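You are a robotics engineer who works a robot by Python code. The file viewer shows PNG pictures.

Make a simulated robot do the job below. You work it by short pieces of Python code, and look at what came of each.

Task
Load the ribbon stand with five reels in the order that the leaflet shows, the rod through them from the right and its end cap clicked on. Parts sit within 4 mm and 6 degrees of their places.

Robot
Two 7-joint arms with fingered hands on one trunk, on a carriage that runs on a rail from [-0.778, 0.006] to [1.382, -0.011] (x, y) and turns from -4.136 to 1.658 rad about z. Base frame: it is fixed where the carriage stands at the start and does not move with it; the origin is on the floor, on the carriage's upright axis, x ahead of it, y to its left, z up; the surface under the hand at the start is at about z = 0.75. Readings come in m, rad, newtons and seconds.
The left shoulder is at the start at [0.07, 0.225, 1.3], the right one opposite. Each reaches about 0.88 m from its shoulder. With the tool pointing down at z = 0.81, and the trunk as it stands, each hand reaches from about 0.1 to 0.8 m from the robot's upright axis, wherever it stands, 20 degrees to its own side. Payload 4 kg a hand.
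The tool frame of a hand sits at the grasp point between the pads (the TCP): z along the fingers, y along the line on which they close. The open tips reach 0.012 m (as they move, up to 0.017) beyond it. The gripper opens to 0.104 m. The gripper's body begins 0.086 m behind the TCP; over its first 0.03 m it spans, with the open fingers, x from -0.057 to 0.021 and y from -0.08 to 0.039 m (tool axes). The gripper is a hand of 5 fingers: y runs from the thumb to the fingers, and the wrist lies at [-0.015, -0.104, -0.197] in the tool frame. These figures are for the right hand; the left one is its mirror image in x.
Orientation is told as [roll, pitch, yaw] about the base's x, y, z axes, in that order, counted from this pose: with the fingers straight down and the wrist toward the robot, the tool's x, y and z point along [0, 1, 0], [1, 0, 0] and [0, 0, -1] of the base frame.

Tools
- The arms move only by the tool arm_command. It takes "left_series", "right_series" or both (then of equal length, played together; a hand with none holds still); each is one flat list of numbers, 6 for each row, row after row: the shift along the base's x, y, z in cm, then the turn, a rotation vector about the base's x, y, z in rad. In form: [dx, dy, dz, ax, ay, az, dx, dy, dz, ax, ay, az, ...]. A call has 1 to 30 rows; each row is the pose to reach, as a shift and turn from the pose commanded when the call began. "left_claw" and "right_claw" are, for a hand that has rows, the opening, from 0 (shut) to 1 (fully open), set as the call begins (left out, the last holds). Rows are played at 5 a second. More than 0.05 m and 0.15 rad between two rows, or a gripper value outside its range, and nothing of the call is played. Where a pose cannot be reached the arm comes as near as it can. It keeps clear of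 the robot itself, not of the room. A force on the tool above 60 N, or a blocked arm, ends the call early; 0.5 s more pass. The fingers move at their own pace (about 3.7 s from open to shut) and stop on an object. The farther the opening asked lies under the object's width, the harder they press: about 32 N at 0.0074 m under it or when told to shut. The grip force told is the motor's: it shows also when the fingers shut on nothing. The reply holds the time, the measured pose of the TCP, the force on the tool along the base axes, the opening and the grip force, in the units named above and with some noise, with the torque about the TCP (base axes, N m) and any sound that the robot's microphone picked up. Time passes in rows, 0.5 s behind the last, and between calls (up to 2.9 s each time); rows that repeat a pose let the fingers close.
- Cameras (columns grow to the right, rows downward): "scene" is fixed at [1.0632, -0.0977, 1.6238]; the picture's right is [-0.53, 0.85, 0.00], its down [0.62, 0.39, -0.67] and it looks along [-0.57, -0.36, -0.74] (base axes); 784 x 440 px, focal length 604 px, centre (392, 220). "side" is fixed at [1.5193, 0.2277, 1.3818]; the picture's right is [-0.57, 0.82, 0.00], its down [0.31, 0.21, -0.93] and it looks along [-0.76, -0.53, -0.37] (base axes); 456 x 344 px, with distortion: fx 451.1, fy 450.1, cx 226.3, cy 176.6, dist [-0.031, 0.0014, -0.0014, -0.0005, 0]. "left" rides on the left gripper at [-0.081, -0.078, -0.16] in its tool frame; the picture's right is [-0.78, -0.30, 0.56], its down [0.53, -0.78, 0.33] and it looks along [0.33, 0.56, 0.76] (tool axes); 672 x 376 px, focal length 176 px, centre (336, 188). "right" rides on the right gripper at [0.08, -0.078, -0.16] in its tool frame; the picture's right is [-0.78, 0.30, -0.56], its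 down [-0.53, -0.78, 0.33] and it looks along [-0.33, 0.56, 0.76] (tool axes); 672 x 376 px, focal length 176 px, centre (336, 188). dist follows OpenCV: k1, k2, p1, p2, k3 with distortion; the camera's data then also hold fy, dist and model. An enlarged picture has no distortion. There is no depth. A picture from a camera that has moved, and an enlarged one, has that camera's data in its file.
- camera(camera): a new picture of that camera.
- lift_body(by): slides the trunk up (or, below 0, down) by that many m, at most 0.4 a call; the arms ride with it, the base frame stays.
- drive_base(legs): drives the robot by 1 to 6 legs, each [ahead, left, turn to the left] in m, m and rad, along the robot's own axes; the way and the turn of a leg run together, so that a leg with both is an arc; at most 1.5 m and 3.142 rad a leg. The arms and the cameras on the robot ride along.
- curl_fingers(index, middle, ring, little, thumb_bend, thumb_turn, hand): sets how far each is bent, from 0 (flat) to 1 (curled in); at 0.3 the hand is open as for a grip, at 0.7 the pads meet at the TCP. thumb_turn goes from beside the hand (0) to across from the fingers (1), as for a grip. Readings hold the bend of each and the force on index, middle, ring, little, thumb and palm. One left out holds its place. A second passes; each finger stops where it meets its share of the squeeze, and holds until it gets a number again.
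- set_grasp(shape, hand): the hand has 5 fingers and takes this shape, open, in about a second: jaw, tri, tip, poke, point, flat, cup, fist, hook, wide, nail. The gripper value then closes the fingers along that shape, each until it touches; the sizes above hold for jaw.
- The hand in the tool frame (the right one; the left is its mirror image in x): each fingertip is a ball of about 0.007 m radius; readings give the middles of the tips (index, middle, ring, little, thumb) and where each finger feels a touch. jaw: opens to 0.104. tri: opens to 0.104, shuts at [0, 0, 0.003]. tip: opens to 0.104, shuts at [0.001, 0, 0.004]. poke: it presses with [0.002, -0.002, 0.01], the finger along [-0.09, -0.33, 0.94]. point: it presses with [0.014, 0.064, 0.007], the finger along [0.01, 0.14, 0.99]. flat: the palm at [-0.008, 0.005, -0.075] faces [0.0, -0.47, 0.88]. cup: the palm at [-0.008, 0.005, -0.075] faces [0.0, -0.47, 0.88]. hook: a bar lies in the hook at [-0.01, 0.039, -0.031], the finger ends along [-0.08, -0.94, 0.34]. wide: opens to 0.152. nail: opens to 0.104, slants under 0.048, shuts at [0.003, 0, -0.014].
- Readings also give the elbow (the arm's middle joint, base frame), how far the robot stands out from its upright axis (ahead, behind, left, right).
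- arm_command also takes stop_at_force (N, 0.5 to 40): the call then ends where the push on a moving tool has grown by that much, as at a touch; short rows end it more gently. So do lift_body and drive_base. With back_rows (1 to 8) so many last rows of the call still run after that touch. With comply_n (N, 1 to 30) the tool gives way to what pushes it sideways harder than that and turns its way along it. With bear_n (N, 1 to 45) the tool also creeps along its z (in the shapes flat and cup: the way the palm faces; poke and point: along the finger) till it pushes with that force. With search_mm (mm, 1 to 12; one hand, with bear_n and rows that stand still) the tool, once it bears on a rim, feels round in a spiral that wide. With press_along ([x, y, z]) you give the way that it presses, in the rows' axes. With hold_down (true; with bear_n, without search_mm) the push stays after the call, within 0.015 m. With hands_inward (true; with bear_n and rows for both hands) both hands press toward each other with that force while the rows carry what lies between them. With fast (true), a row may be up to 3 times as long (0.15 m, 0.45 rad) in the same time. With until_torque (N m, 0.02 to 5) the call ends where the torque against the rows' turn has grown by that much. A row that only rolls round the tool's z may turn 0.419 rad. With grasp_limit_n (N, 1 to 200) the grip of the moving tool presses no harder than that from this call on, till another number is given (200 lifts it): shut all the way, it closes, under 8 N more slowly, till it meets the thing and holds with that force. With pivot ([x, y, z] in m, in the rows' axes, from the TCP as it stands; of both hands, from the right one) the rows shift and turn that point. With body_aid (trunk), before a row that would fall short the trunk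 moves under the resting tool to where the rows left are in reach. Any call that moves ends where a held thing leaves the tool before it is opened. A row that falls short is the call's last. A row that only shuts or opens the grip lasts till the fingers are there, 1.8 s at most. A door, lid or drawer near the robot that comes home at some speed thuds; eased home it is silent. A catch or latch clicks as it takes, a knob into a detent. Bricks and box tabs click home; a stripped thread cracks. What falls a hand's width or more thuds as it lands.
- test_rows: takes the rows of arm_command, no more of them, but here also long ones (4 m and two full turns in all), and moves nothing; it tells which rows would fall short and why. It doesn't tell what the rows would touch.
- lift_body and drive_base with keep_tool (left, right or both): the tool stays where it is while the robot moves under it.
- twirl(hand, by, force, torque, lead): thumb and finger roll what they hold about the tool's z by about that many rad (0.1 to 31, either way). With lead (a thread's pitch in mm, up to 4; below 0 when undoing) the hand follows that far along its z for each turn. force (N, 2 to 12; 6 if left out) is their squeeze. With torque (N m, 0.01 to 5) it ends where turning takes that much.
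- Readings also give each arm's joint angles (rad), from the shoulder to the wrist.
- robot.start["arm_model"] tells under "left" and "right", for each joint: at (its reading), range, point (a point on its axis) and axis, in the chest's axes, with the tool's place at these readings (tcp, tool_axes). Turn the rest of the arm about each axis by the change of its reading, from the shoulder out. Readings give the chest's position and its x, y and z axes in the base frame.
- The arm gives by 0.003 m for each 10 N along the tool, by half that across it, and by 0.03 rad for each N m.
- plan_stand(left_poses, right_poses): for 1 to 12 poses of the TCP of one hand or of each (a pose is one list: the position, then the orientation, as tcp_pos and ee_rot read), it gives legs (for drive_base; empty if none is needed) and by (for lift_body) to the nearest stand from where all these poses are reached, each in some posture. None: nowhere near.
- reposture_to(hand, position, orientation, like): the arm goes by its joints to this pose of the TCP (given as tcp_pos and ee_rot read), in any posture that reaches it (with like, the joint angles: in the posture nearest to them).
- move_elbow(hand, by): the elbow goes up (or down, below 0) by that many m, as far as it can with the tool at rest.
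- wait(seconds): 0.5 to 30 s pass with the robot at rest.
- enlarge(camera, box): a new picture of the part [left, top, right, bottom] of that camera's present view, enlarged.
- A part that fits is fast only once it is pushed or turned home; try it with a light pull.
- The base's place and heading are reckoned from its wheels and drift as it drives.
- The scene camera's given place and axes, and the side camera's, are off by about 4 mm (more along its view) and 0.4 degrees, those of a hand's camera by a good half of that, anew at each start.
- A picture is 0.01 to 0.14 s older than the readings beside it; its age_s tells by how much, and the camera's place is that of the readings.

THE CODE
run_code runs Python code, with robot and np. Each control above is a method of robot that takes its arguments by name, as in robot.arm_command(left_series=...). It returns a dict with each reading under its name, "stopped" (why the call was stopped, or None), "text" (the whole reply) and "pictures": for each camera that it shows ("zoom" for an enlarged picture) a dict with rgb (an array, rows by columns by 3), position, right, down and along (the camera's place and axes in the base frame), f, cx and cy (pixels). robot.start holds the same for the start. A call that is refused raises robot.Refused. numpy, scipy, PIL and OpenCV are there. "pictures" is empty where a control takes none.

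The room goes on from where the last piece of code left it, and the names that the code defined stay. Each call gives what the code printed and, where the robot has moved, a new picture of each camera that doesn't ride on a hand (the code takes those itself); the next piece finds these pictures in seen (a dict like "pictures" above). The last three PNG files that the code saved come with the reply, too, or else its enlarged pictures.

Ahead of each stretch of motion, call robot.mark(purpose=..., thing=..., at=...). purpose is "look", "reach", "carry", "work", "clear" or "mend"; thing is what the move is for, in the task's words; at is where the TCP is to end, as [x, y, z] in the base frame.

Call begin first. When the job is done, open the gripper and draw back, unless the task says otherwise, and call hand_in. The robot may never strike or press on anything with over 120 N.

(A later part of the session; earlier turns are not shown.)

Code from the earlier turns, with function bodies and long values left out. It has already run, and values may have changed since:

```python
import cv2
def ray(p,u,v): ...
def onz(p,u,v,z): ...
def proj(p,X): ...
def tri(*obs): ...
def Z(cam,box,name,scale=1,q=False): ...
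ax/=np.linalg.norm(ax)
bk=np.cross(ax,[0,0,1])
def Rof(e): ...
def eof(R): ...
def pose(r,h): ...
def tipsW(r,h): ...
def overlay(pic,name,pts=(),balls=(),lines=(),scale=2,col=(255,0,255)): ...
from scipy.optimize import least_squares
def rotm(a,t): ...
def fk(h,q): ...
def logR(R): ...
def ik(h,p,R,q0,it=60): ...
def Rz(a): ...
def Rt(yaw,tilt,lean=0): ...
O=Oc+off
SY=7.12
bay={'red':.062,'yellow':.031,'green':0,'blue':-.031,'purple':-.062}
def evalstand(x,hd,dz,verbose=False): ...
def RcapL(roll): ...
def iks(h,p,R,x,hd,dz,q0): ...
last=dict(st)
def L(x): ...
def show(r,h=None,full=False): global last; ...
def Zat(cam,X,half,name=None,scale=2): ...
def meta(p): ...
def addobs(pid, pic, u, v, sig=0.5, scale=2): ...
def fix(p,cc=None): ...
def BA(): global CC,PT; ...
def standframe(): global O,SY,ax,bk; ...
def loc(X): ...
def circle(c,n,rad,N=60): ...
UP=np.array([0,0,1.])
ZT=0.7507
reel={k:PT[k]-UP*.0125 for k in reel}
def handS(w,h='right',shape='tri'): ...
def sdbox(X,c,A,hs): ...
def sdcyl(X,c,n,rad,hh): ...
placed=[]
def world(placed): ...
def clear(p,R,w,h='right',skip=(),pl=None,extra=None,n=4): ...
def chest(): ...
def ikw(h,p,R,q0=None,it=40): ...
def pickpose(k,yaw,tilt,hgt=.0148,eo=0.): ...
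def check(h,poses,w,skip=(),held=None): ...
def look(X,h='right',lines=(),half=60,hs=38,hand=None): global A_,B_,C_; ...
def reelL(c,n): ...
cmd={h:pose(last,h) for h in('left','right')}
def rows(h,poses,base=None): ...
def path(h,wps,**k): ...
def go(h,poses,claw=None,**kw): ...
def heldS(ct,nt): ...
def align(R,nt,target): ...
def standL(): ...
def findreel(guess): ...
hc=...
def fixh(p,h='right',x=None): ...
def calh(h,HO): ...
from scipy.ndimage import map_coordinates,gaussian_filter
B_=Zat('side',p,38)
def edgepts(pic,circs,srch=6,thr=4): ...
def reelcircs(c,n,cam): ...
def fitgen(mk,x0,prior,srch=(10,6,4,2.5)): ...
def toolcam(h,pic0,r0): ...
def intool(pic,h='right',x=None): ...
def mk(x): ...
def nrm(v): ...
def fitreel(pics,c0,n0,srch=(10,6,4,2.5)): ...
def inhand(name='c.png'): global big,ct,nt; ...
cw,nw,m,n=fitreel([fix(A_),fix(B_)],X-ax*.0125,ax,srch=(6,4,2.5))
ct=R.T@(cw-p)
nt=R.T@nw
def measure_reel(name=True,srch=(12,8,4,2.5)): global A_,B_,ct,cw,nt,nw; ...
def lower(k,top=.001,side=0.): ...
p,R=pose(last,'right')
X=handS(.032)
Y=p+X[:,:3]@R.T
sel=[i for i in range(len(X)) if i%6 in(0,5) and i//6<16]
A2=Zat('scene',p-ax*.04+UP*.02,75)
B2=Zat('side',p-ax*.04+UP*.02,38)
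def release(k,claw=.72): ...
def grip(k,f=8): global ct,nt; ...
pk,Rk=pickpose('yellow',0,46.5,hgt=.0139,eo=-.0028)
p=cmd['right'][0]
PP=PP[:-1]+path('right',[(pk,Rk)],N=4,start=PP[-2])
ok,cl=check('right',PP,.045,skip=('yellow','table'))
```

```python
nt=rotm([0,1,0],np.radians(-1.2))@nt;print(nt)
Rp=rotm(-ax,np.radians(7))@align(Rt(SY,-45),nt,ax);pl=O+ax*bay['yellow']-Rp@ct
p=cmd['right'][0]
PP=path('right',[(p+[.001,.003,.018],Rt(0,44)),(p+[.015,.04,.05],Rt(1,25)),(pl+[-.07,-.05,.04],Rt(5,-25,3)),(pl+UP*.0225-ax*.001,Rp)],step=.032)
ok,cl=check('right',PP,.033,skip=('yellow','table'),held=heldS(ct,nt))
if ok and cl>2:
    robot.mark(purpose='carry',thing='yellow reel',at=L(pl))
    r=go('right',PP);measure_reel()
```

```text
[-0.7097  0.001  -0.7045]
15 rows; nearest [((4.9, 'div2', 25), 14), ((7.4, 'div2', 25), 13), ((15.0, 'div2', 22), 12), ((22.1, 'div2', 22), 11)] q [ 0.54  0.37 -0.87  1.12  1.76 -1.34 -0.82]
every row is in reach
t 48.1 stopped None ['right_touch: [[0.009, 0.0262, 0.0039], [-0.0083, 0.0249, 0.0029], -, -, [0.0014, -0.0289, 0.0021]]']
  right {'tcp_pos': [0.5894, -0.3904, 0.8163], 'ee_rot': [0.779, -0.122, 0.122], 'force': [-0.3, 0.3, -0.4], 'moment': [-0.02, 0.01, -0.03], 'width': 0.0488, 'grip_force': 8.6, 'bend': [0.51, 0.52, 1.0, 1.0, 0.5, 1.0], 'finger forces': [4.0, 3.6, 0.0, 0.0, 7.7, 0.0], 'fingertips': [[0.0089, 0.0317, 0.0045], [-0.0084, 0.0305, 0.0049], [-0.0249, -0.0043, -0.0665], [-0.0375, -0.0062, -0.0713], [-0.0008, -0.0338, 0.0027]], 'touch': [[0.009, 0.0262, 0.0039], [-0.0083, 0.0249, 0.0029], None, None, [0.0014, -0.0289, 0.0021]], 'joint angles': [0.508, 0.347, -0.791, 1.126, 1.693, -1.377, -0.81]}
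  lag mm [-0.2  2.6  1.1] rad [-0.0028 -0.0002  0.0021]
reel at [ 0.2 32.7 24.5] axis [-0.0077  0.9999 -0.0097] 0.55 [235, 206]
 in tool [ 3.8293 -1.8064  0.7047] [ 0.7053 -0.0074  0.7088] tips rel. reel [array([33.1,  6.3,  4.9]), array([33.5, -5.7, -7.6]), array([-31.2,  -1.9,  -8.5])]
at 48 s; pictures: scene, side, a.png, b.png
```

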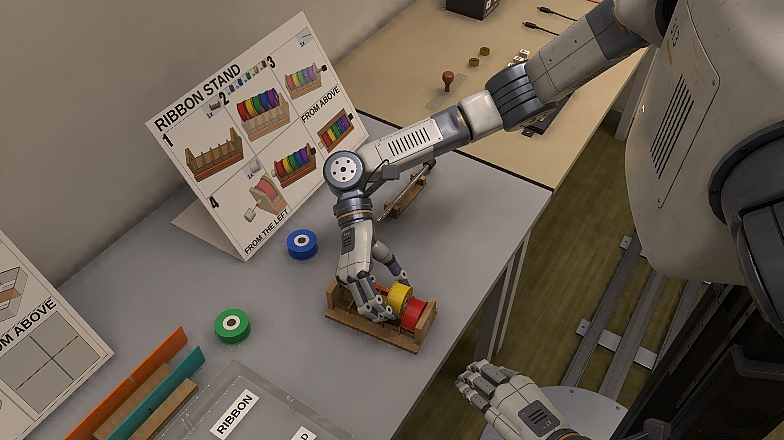

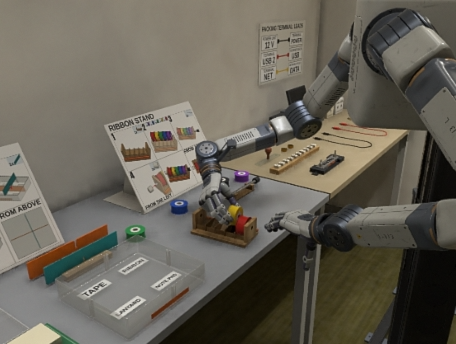

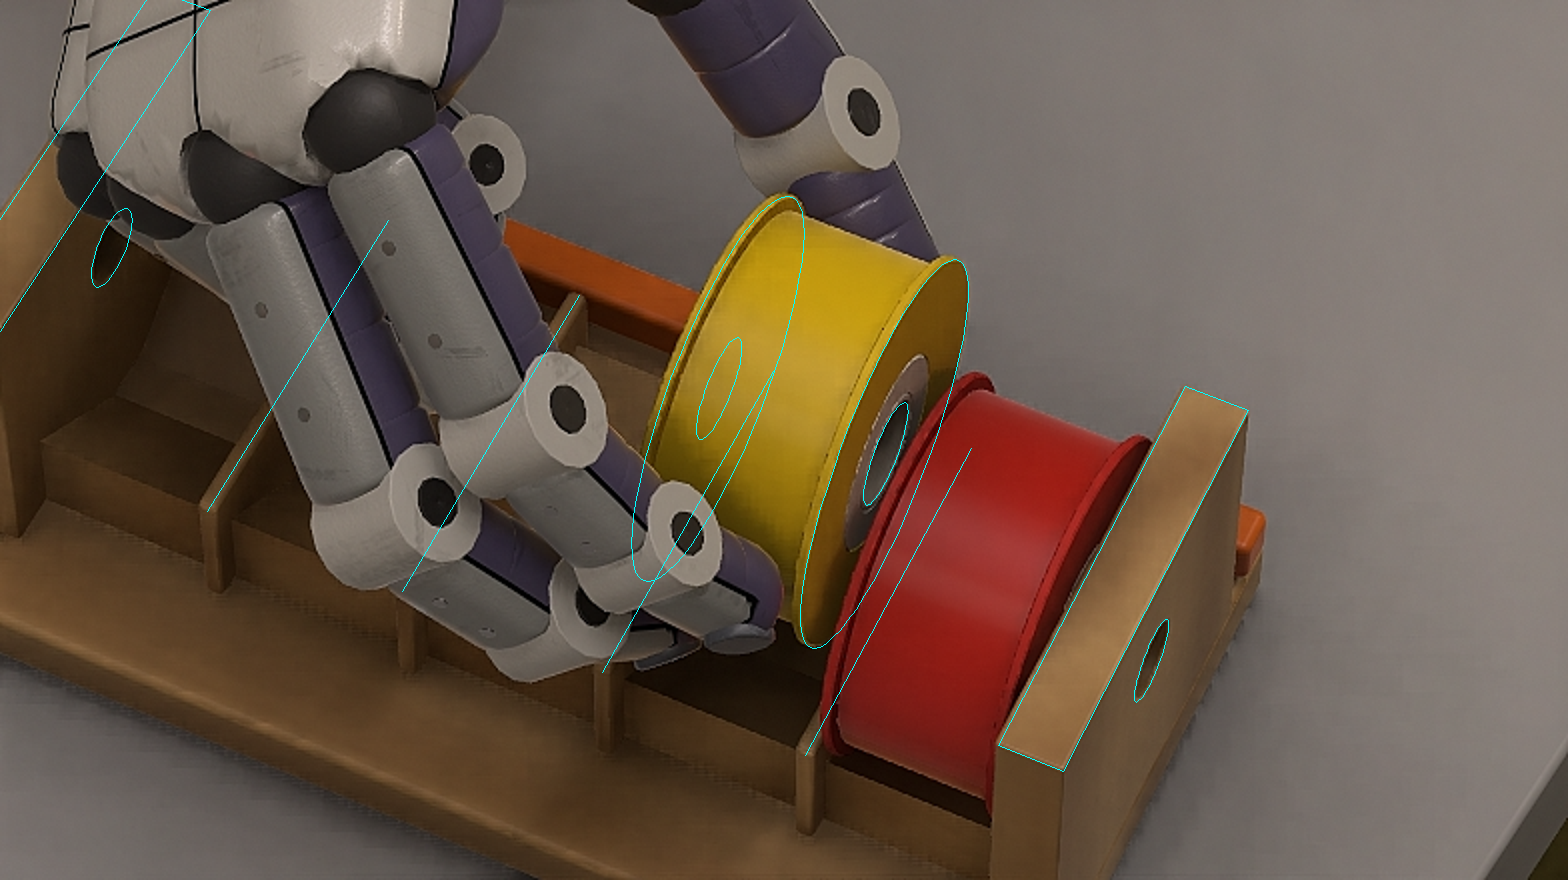

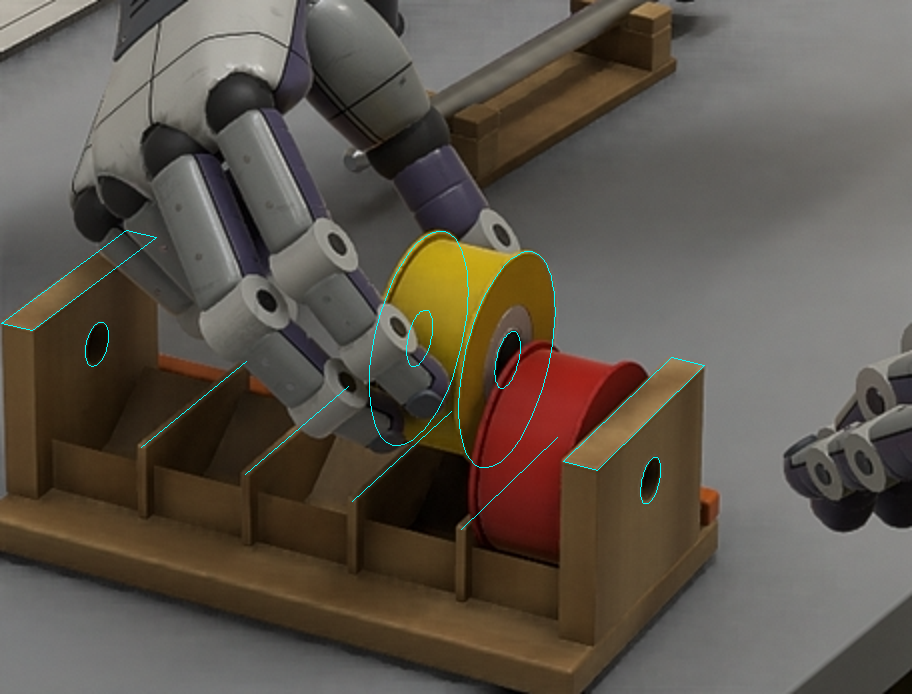

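```python
def lower(k,top=.001,side=0.,sf=3.5):
    p0,Rc=cmd['right'];pm,Rm=pose(last,'right');lag=(pm-p0)*[1,1,0]
    R1=align(Rc,nt,ax);p1=O+ax*bay[k]+bk*side+UP*top-R1@ct-.25*lag;dz=p0[2]-p1[2]
    n=max(2,int(np.ceil(dz/.0045)))
    return go('right',[(p1+UP*dz*(1-s),R1) for s in np.r_[.03,np.linspace(0,1,n+1)[1:]]],stop_at_force=sf)
r=lower('yellow');measure_reel(srch=(6,4,2.5))
```

```text
t 49.8 stopped None ['right_touch: [[0.0086, 0.0271, 0.0043], [-0.0079, 0.0247, 0.0035], -, -, [0.0012, -0.029, 0.0018]]']
  right {'tcp_pos': [0.5905, -0.3924, 0.7933], 'ee_rot': [0.785, -0.119, 0.111], 'force': [0.7, 0.2, -0.3], 'moment': [-0.03, 0.01, 0.01], 'width': 0.0488, 'grip_force': 8.1, 'bend': [0.51, 0.52, 1.0, 1.0, 0.5, 1.0], 'finger forces': [4.0, 3.7, 0.0, 0.1, 7.6, 0.1], 'fingertips': [[0.0089, 0.0317, 0.0045], [-0.0084, 0.0305, 0.0049], [-0.0249, -0.0043, -0.0665], [-0.0375, -0.0062, -0.0713], [-0.0008, -0.0338, 0.0027]], 'touch': [[0.0086, 0.0271, 0.0043], [-0.0079, 0.0247, 0.0035], None, None, [0.0012, -0.029, 0.0018]], 'joint angles': [0.51, 0.312, -0.791, 1.025, 1.689, -1.372, -0.876]}
  lag mm [1.  0.4 0.5] rad [-0.0041  0.0027 -0.0026]
reel at [ 0.6 31.2  1.7] axis [-0.018   0.9988 -0.0462] 0.88 [215, 129]
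 in tool [ 4.4117 -2.2864  0.9345] [ 0.6762 -0.0328  0.736 ] tips rel. reel [array([33.7,  5.4,  4.7]), array([33.9, -6.6, -7.9]), array([-30.7,  -2.1,  -8.6])]
at 50 s; pictures: scene, side, a.png, b.png
```

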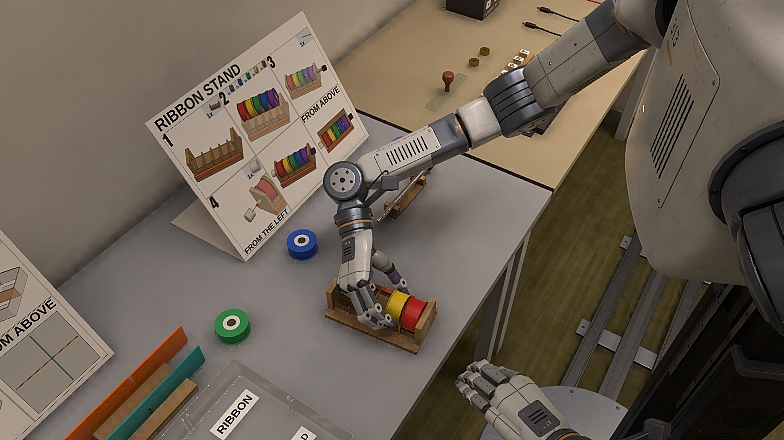

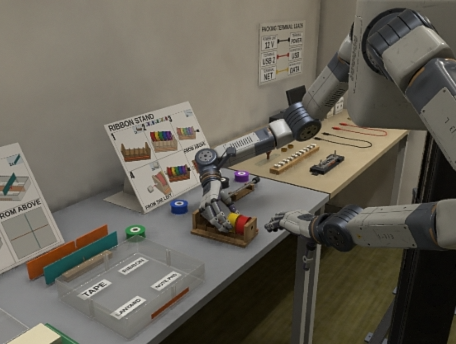

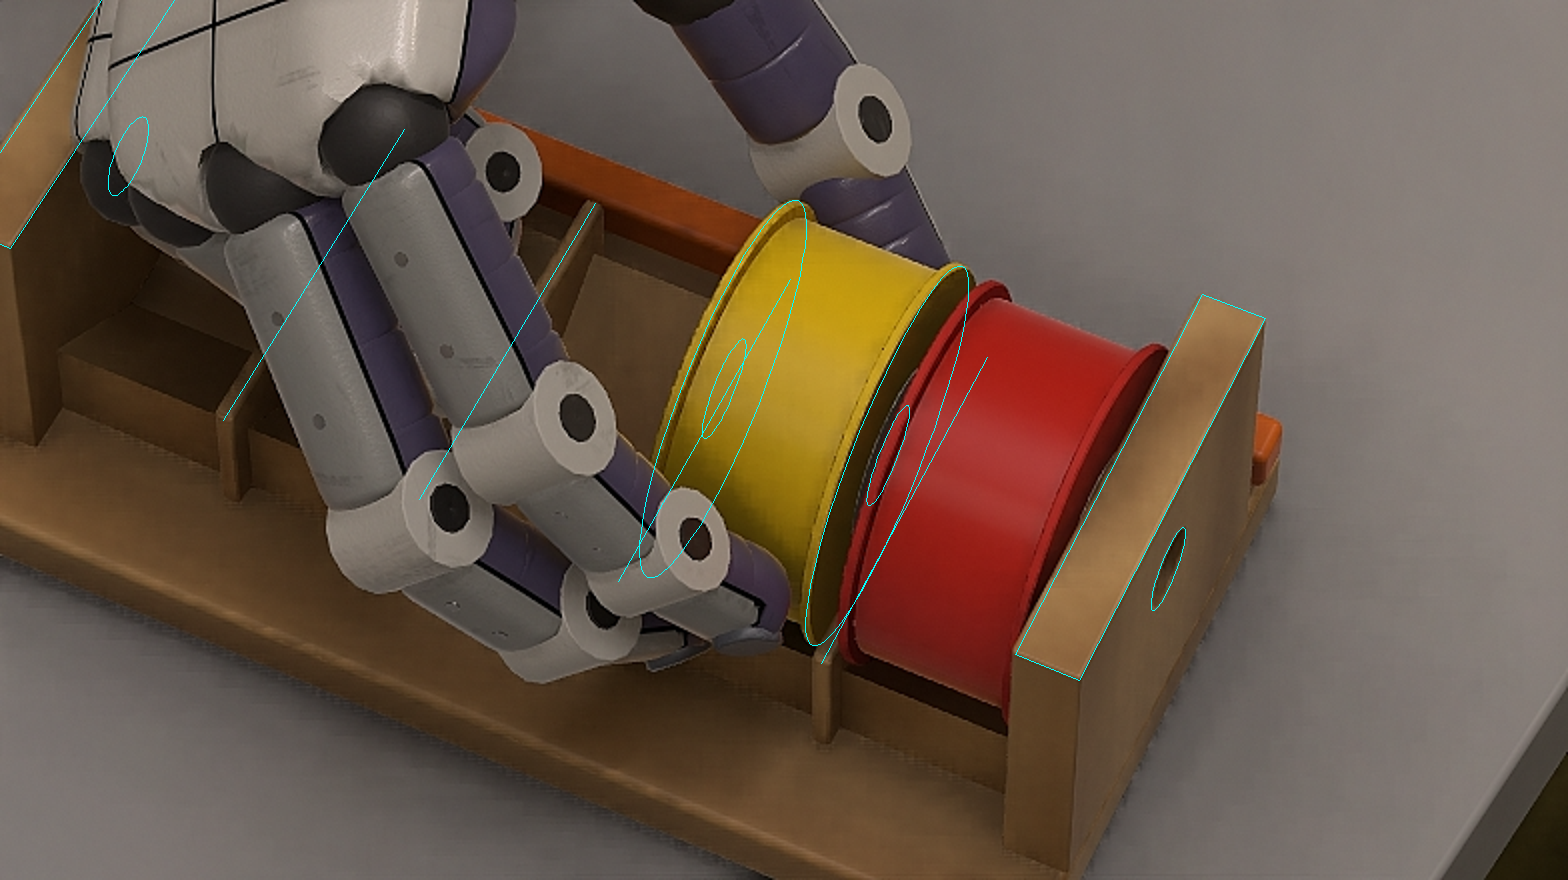

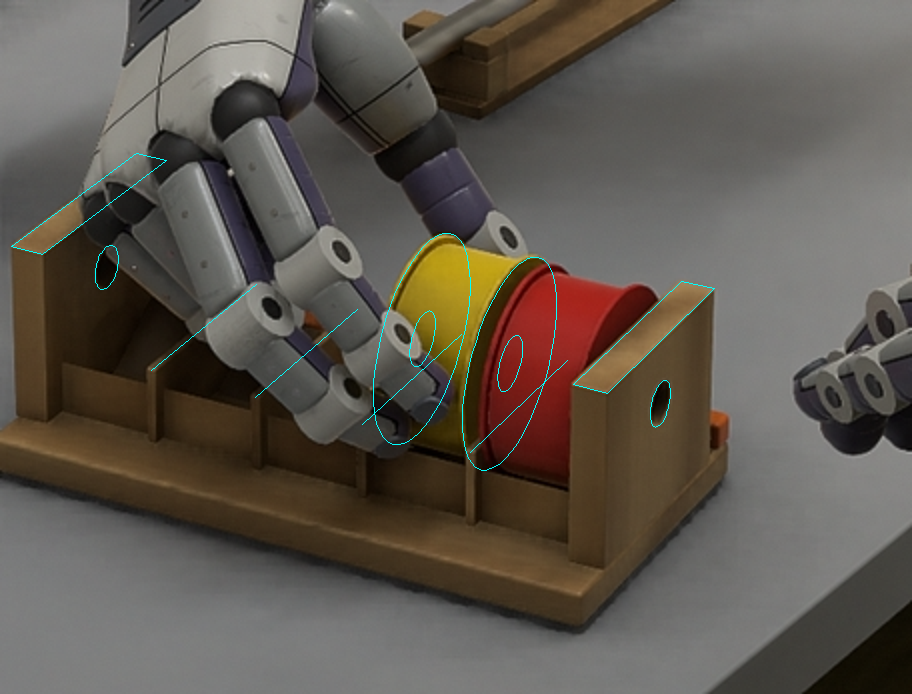

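```python
p,R=pose(last,'right')
for k,(u,v) in {'tIP':((876,118),(510,240)),'iPIP':((574,418),(341,251)),'iDIP':((695,539),(404,329)),'mPIP':((449,507),(271,308))}.items():
    X,e=tri((fix(A_),u[0]/2,u[1]/2),(fix(B_),v[0]/2,v[1]/2));print(k,np.round(1000*R.T@(X-p),1),round(e[0]*1000,1))
r=release('yellow')
pk,Rk=pickpose('green',-86,-46,hgt=.0148,eo=-.0022)
p=cmd['right'][0]
PP=path('right',[(p+[.02,-.03,.035],Rt(-3,-45,4)),(pk+[-.035,.045,.085],Rt(-72,-45)),(pk+[0,0,.035],Rk)])
PP=PP[:-1]+path('right',[(pk,Rk)],N=4,start=PP[-2])
ok,cl=check('right',PP,.045,skip=('green','table'));print(clear(pk,Rk,.045,skip=('green',)))
if ok and cl>8:
    robot.mark(purpose='reach',thing='green reel',at=L(pk))
    r=go('right',PP)
    if not r['stopped']:
        grip('green');look(pk,half=66,lines=reelL(reel['green'],UP));big=hc();overlay(intool(big),'c.png',lines=reelL(ct,nt))
```

```text
tIP [  7.7 -45.7 -17.1] 0.1
iPIP [ 19.   40.5 -36.3] 0.2
iDIP [ 19.2  38.1 -11.6] 0.2
mPIP [ -0.9  50.6 -34.9] 0.0
t 52.3 stopped None []
  right {'tcp_pos': [0.5893, -0.3911, 0.8267], 'ee_rot': [0.785, -0.117, 0.113], 'force': [-0.8, -0.8, -0.2], 'moment': [-0.02, 0.01, 0.01], 'width': 0.0746, 'grip_force': 0.1, 'bend': [0.42, 0.41, 0.95, 0.96, 0.41, 0.99], 'finger forces': [0.0, 0.0, 0.0, 0.0, 0.1, 0.1], 'fingertips': [[0.0093, 0.044, 0.0038], [-0.0087, 0.0441, 0.0042], [-0.025, -0.0071, -0.056], [-0.036, -0.0085, -0.0608], [-0.0004, -0.0455, 0.0024]], 'joint angles': [0.503, 0.363, -0.775, 1.173, 1.688, -1.384, -0.763]}
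  lag mm [-0.2  1.7 -1.1] rad [-0.0043  0.0047 -0.0005]
18 rows; nearest [((19.2, 'yellow', 13), 0), ((24.2, 'wallR', 17), 17), ((29.7, 'wallR', 17), 16), ((33.4, 'yellow', 13), 1)] q [ 0.54  0.   -0.63  0.77  0.19 -0.26  1.2 ]
every row is in reach
[(-0.6, 'table', 5), (24.2, 'wallR', 17), (38.3, 'rack', 2), (49.5, 'box', 13)]
t 56.5 stopped None ['right_touch: [-, [-0.0124, 0.0452, 0.0118], -, -, -]']
  right {'tcp_pos': [0.7482, -0.6165, 0.767], 'ee_rot': [0.808, -0.002, -1.496], 'force': [-0.4, 0.5, 1.8], 'moment': [-0.09, 0.02, 0.0], 'width': 0.0745, 'grip_force': 0.1, 'bend': [0.41, 0.41, 0.95, 0.96, 0.41, 0.99], 'finger forces': [0.1, 1.7, 0.1, 0.0, 0.0, 0.0], 'fingertips': [[0.0093, 0.044, 0.0038], [-0.0087, 0.0441, 0.0037], [-0.025, -0.0071, -0.056], [-0.036, -0.0085, -0.0608], [-0.0004, -0.0455, 0.0024]], 'touch': [None, [-0.0124, 0.0452, 0.0118], None, None, None], 'joint angles': [0.529, -0.031, -0.545, 0.75, 0.267, -0.25, 1.035]}
  lag mm [ 0.8 -0.8 -0.7] rad [-0.0016 -0.0053  0.005 ]
tips [[12.7, -46.1, 20.5], [0.2, -47.1, 7.5], [-1.7, 42.6, 14.3]]
t 58.6 stopped None ['right_touch: [[0.0079, 0.0256, 0.0029], [-0.009, 0.0262, 0.0058], -, -, [-0.0009, -0.029, 0.0024]]']
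  right {'tcp_pos': [0.7481, -0.6162, 0.7667], 'ee_rot': [0.806, 0.0, -1.496], 'force': [-0.8, -1.2, 1.4], 'mean force': [0.05, -0.37, 1.82], 'moment': [-0.05, 0.0, 0.01], 'width': 0.0484, 'grip_force': 7.5, 'bend': [0.52, 0.52, 0.99, 1.0, 0.49, 1.0], 'finger forces': [4.3, 5.2, 0.0, 0.1, 7.9, 0.0], 'fingertips': [[0.0085, 0.029, 0.0039], [-0.0084, 0.0313, 0.0039], [-0.0236, -0.0071, -0.0609], [-0.0362, -0.0081, -0.0668], [0.0006, -0.0351, 0.0028]], 'touch': [[0.0079, 0.0256, 0.0029], [-0.009, 0.0262, 0.0058], None, None, [-0.0009, -0.029, 0.0024]], 'joint angles': [0.529, -0.031, -0.545, 0.75, 0.267, -0.251, 1.033]}
  lag mm [ 0.7 -0.5 -1. ] rad [ 0.0002 -0.0031  0.005 ]
[-0.0025 -0.0031  0.0025] [ 0.7215  0.     -0.6924]
at 59 s; pictures: scene, side, a.png, b.png, c.png
```

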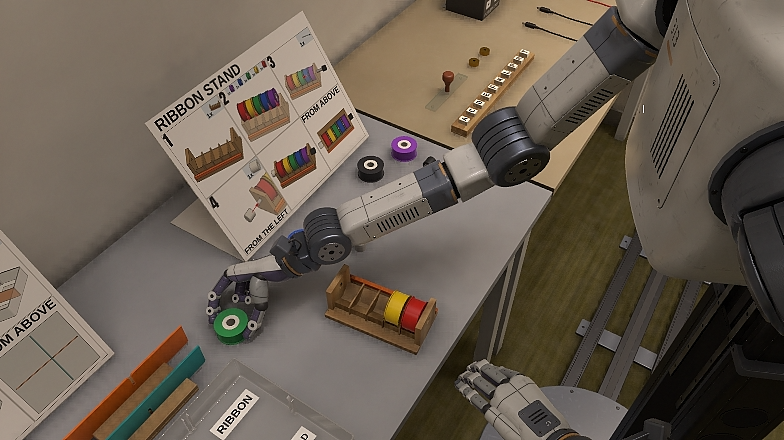

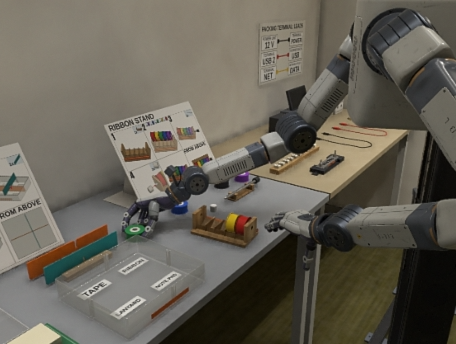

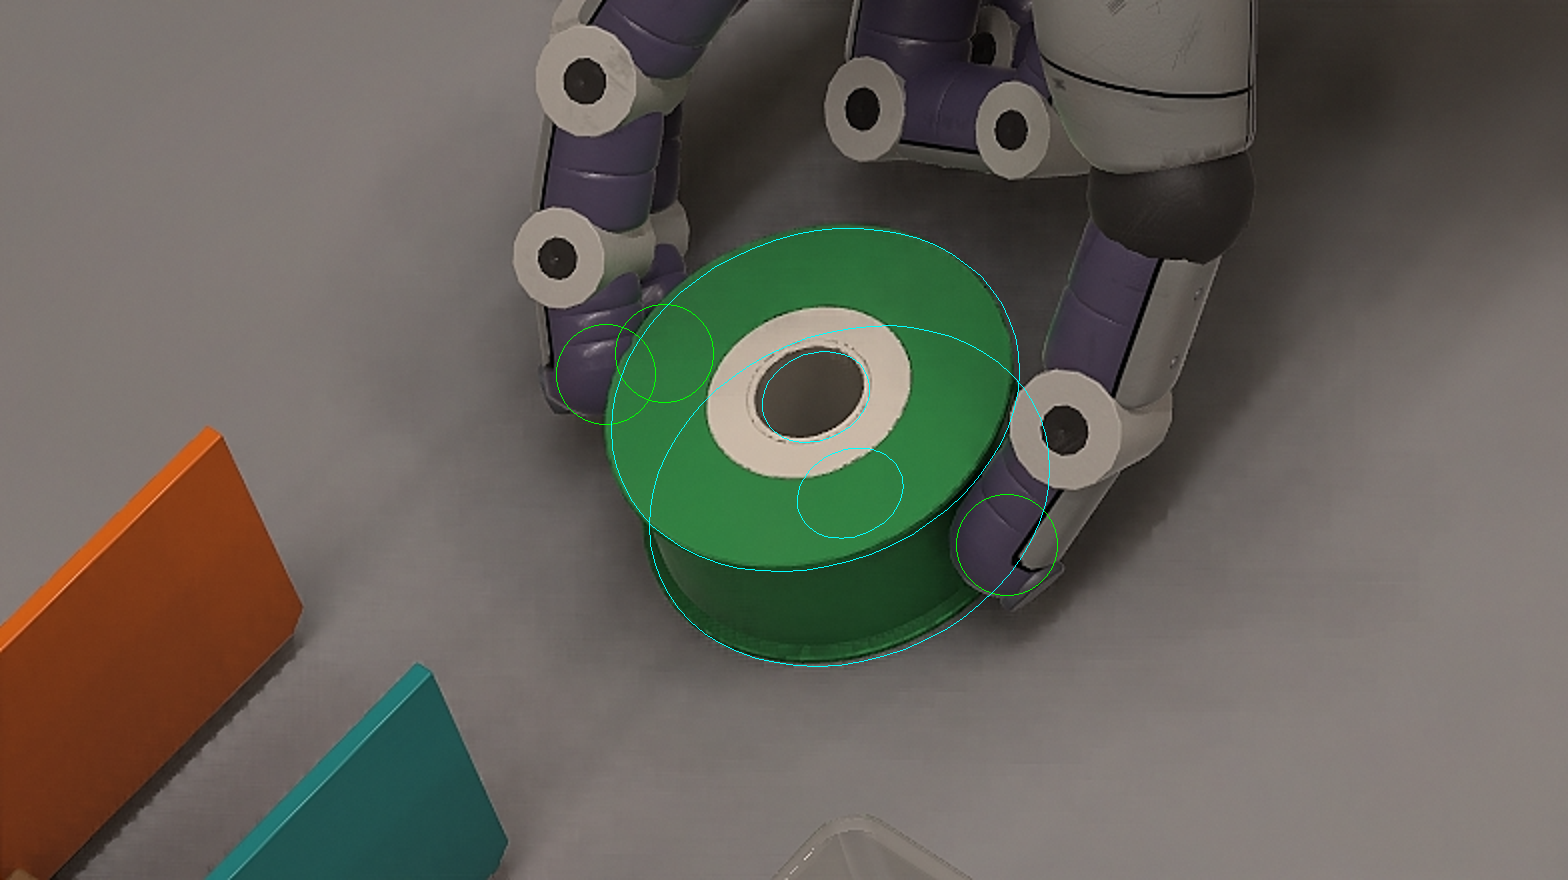

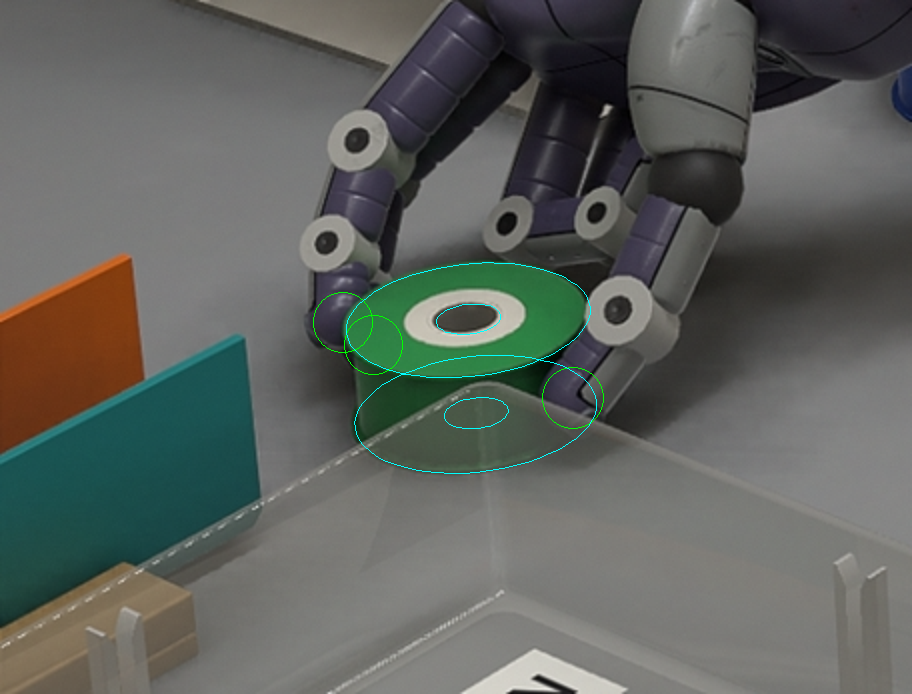

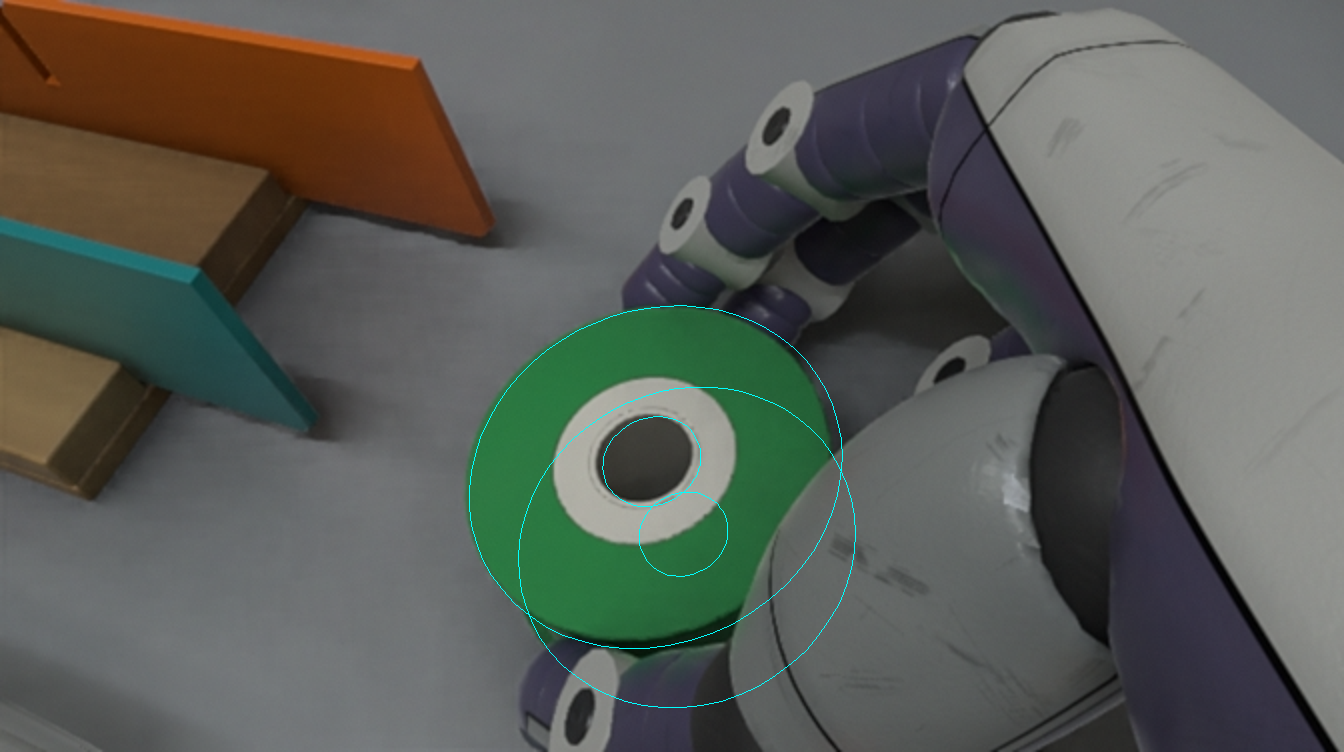

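```python
def handS(w,h='right',shape='tri'):
    w=w*1000;u=w-33
    iP=(12,40.5+u*.15,-36,8);iD=(12,38+u*.55,-12,7.5);mP=(-8,50.6+u*.45,-37,8);mD=(-9,42+u*.8,-10,7.5);tM=(4,-40-u*.15,-52,11);tI=(0,-45.5-u*.42,-17,8.5)
    C=[((12,30,-80,10),iP),(iP,iD),(iD,(9,w-2,4,7)),((-10,34,-81,10),mP),(mP,mD),(mD,(-9,w-2,4.5,7.3)),
       ((-32,30,-80,9),(-31,22,-35,8)),((-31,22,-35,8),(-27,-1,-36,7.5)),((-27,-1,-36,7.5),(-23,-7,-53,7)),
       ((-48,22,-84,8.5),(-45,15,-47,8)),((-45,15,-47,8),(-41,-2,-45,7.5)),
       ((9,-28,-95,15),tM),(tM,tI),(tI,(0,-w-1,3,7.3)),
       ((8,25,-84,13),(2,-40,-120,18)),((-44,15,-88,12),(-35,-40,-120,19)),((-15,-55,-135,36),(-15,-72,-153,42)),((-35,-104,-197,45),(5,-104,-197,45)),((25,-75,-160,10),(80,-84,-168,10)),((85,-86,-171,27),(85,-86,-171,27))]
    X=np.vstack([np.linspace(a,b,6) for a,b in C])/1000
    if h=='left':X[:,0]*=-1
    return X
ct=ct+[0,.0012,0];nt=rotm([0,1,0],np.radians(1.2))@nt;print(nt)
Rp=rotm(-ax,np.radians(4))@align(Rt(SY,45),nt,ax);pl=O+ax*bay['green']-Rp@ct
print(clear(pl,Rp,.033,skip=('green',)))
p=cmd['right'][0]
PP=path('right',[(p+[-.001,.002,.018],Rt(-85,-44)),(p+[-.03,.05,.06],Rt(-55,-15)),(pl+[.05,-.03,.05],Rt(-8,32)),(pl+UP*.0225-ax*.0015,Rp)],step=.032)
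ok,cl=check('right',PP,.033,skip=('green','table'),held=heldS(ct,nt))
if ok and cl>2:
    robot.mark(purpose='carry',thing='green reel',at=L(pl))
    r=go('right',PP);measure_reel();big=hc();overlay(intool(big),'c.png',lines=reelL(ct,nt))
```

```text
[ 0.7069  0.     -0.7073]
[(2.0, 'div2', 2), (2.6, 'yellow', 2), (9.4, 'div1', 13), (11.0, 'red', 0)]
19 rows; nearest [((4.7, 'div1', 23), 18), ((8.4, 'div1', 23), 17), ((16.8, 'yellow', 23), 16), ((20.8, 'wallR', 21), 12)] q [ 0.4   0.64 -1.39  1.91 -0.47 -0.78  0.3 ]
every row is in reach
t 62.8 stopped None ['right_touch: [[0.0076, 0.0251, 0.0031], [-0.0079, 0.024, 0.0041], -, -, [0.0013, -0.0303, 0.0025]]']
  right {'tcp_pos': [0.5934, -0.4186, 0.8162], 'ee_rot': [-0.786, -0.068, 0.124], 'force': [-0.6, 0.1, -0.6], 'moment': [-0.04, -0.01, 0.02], 'width': 0.0484, 'grip_force': 7.8, 'bend': [0.53, 0.52, 1.0, 1.0, 0.52, 1.0], 'finger forces': [4.2, 4.2, 0.0, 0.0, 8.1, 0.1], 'fingertips': [[0.0091, 0.0298, 0.0038], [-0.0084, 0.0313, 0.0039], [-0.0247, -0.0042, -0.0647], [-0.0371, -0.0061, -0.0702], [0.0007, -0.0351, 0.0033]], 'touch': [[0.0076, 0.0251, 0.0031], [-0.0079, 0.024, 0.0041], None, None, [0.0013, -0.0303, 0.0025]], 'joint angles': [0.429, 0.635, -1.428, 1.904, -0.476, -0.787, 0.328]}
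  lag mm [ 1.  -0.8 -0.2] rad [-0.0005  0.0018  0.0035]
reel at [-1.5 -3.3 20.7] axis [ 0.0175  0.9998 -0.0019] 0.8 [152, 163]
 in tool [-2.0261 -4.4678  4.0768] [ 0.7089  0.0208 -0.705 ] tips rel. reel [array([34.7,  8.2, -5.3]), array([35.4, -4.3,  7.1]), array([-30.5,   2.4,  -3.5])]
at 63 s; pictures: scene, side, a.png, b.png, c.png
```

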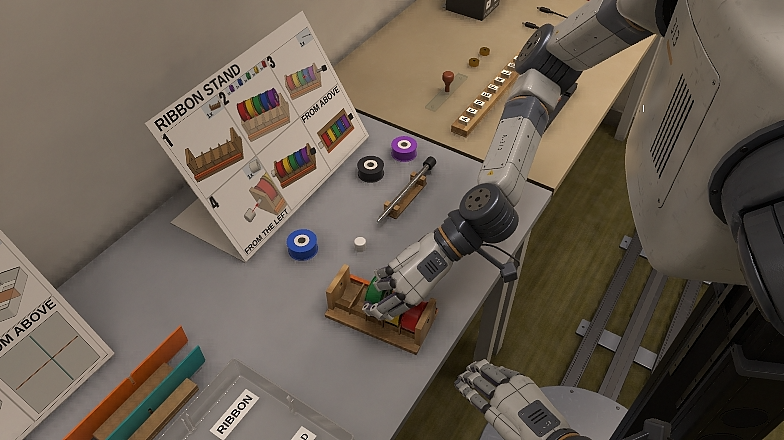

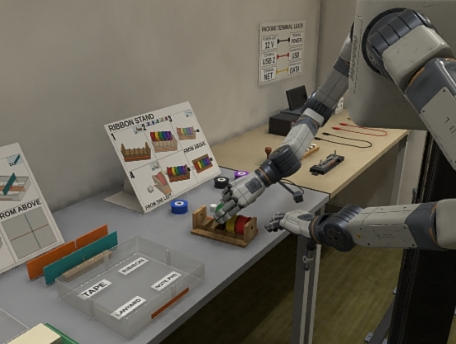

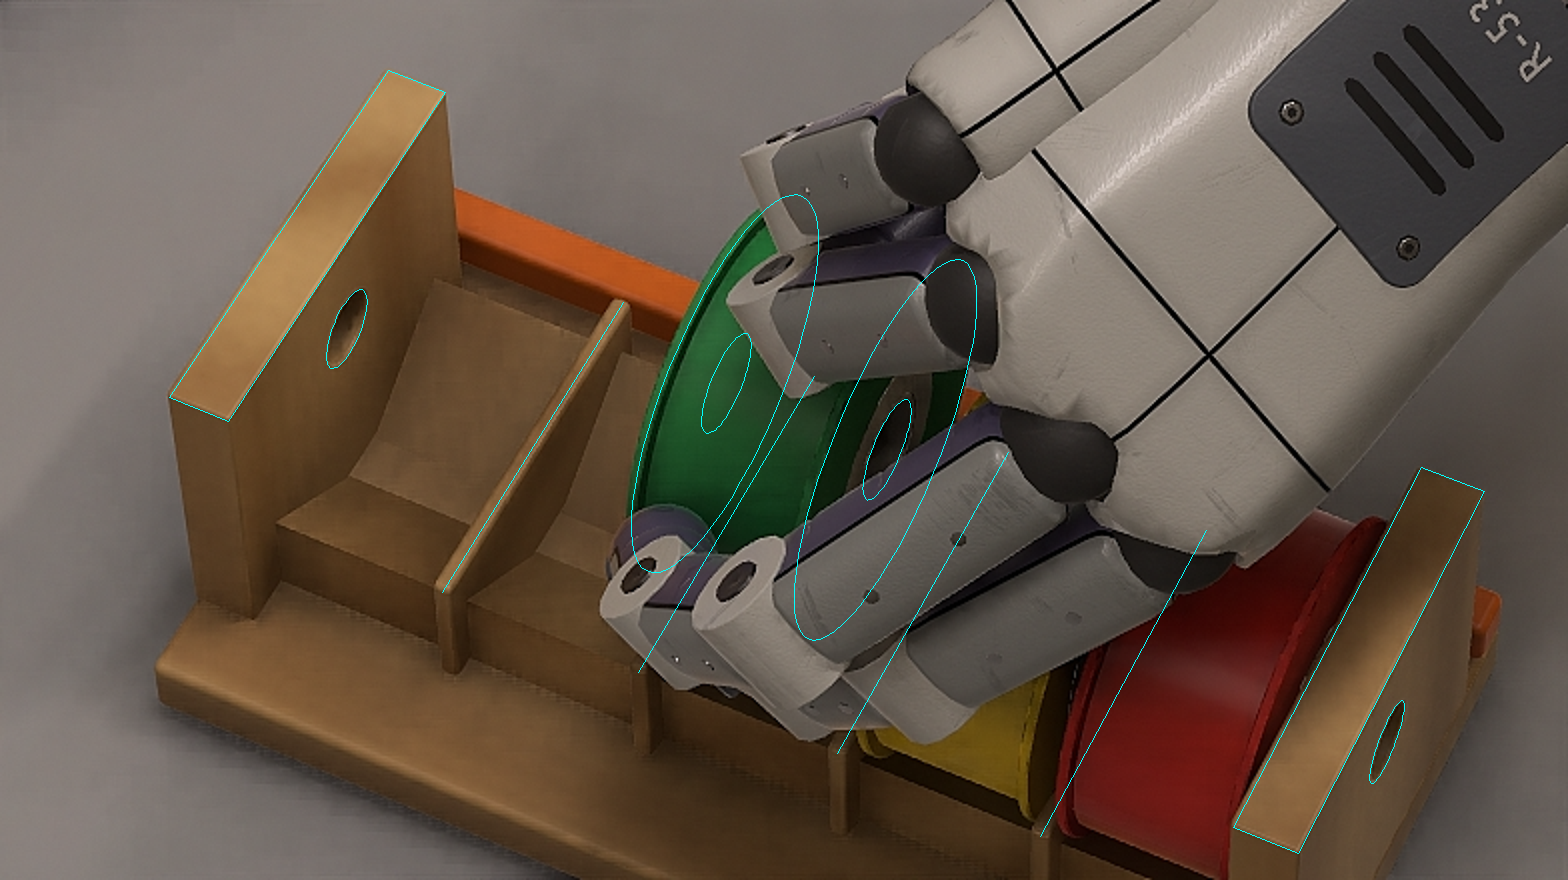

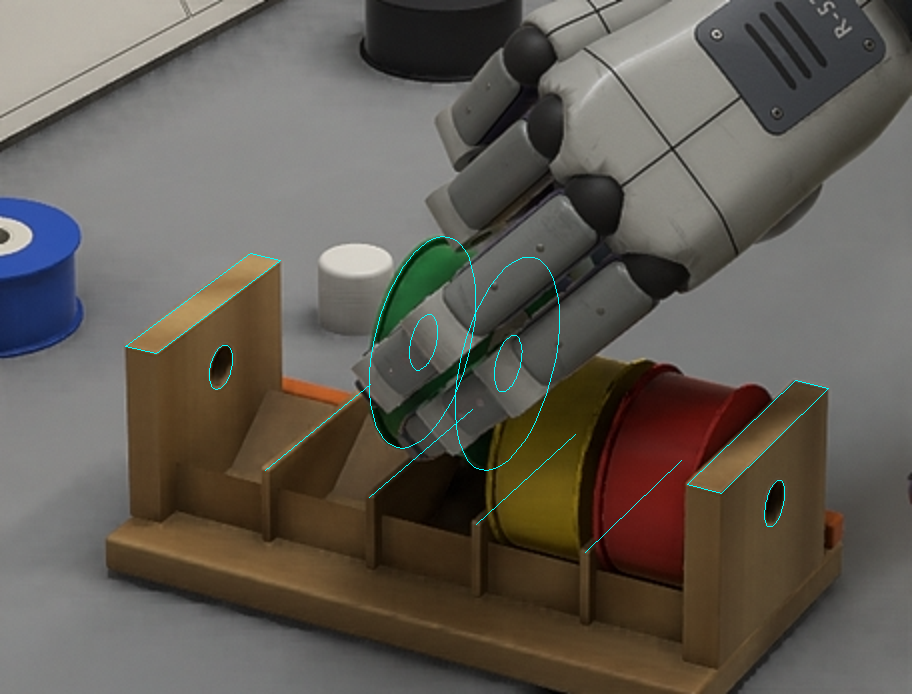

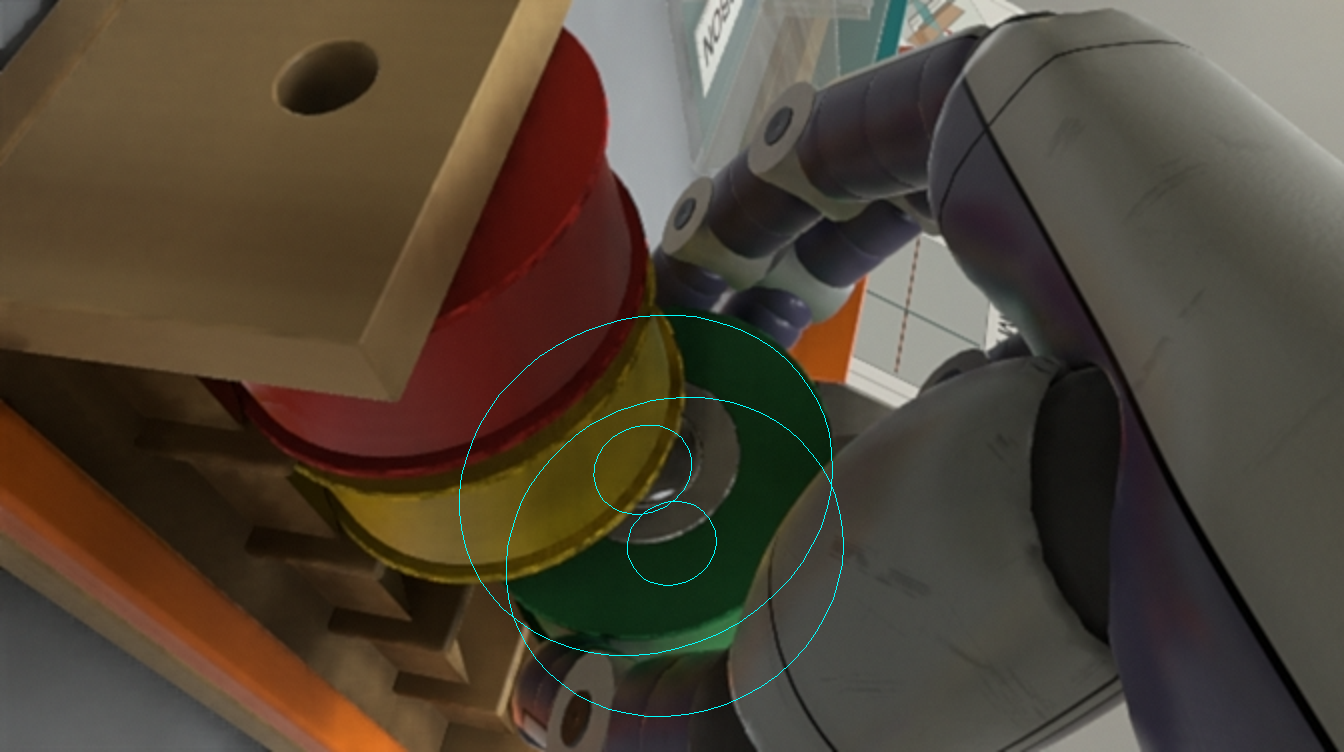

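```python
HUE={'green':(55,85),'blue':(103,122),'purple':(128,150),'yellow':(20,32),'red':(0,6)}
def cmask(pic,k):
    h=cv2.cvtColor(pic['rgb'],cv2.COLOR_RGB2HSV);lo,hi=HUE[k]
    return (h[...,0]>=lo)&(h[...,0]<=hi)&(h[...,1]>110)
def fit2(k,pics,c0,n0,ydir):
    u=nrm(np.cross(n0,[.1,.2,.9]));v=np.cross(n0,u);f=lambda x:(c0+x[:3],nrm(n0+u*x[3]+v*x[4]));x=np.zeros(5)
    Ms=[gaussian_filter(cmask(q,k).astype(float),1) for q in pics]
    def cs(x,q):
        c,n=f(x);s=np.sign((q['position']-c)@n);X=circle(c-n*s*.0125,n,.028,144)
        fa=np.einsum('ij,ij->i',X-(c-n*s*.0125),q['position']-X)/.028/np.linalg.norm(q['position']-c)
        return [(X,fa>.15),(circle(c+n*s*.0125,n,.014,72),np.ones(72,bool))]
    for sr in(9,5,3):
        E=[]
        for q,M in zip(pics,Ms):
            C=cs(x,q);e=[]
            for ci,i,pt,nn in edgepts({**q,'rgb':np.repeat((M**2*255)[...,None],3,2)},C,sr,20):
                ce=proj(q,C[ci][0].mean(0))[0];o=nn*np.sign(nn@(pt-ce))*(1 if ci==0 else -1)
                g=lambda w:M[int(w[1]),int(w[0])]
                if g(pt-2.5*o)>.7 and g(pt+2.5*o)<.3:e.append((ci,i,pt,nn))
            E.append(e)
        def res(x):
            o=[]
            for q,e in zip(pics,E):
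                U=[proj(q,X) for X,m in cs(x,q)];o+=[(U[ci][i]-pt)@nn for ci,i,pt,nn in e]
            o=np.array(o);fs=sr/4;o=np.sign(o)*fs*np.sqrt(np.log1p((o/fs)**2))*.4
            return np.r_[o,x[:3]/.001,x[:3]@ydir/.0004,x[3:]/.015]
        x=least_squares(res,x,x_scale=.001).x
    return (*f(x),[len(e) for e in E])
def measure2(k,ctp,ntp):
    global ct,nt,cw,nw,A_,B_
    p,R=pose(last,'right');T=np.array(last['right_fingertips']);ctp=ctp.copy();ctp[1]=(T[:2,1].mean()+T[4,1])/2+.0003
    g=p+R@ctp;A_=Zat('scene',g,66);B_=Zat('side',g,42)
    cw,nw,n=fit2(k,[fix(A_),fix(B_)],g,R@ntp,R[:,1]);nw=nw*np.sign(nw@ax)
    print('prior',loc(g),'reel at',loc(cw),'axis',nw@np.stack([bk,ax,UP],1),n)
    ct=R.T@(cw-p);nt=R.T@nw;print(' in tool',ct*1000,nt,'tips rel. reel',[loc(t-cw+O) for t in tipsW(last,'right')[[0,1,4]]])
    LN=reelL(cw,nw)+standL()
    overlay(fix(A_),'a.png',lines=LN);overlay(fix(B_),'b.png',lines=LN)
measure2('green',np.array([-.0027,-.002,.0023]),nrm(np.array([.707,0,-.707])))
```

```text
prior [ 0.8 -2.5 22.6] reel at [ 0.7 -3.1 22.9] axis [0.0005 0.9999 0.0113] [64, 48]
 in tool [-3.3266 -2.0943  2.4766] [ 0.6988  0.0047 -0.7153] tips rel. reel [array([32.5,  8. , -7.5]), array([33.2, -4.5,  4.8]), array([-32.7,   2.1,  -5.7])]
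at 63 s; pictures: a.png, b.png
```

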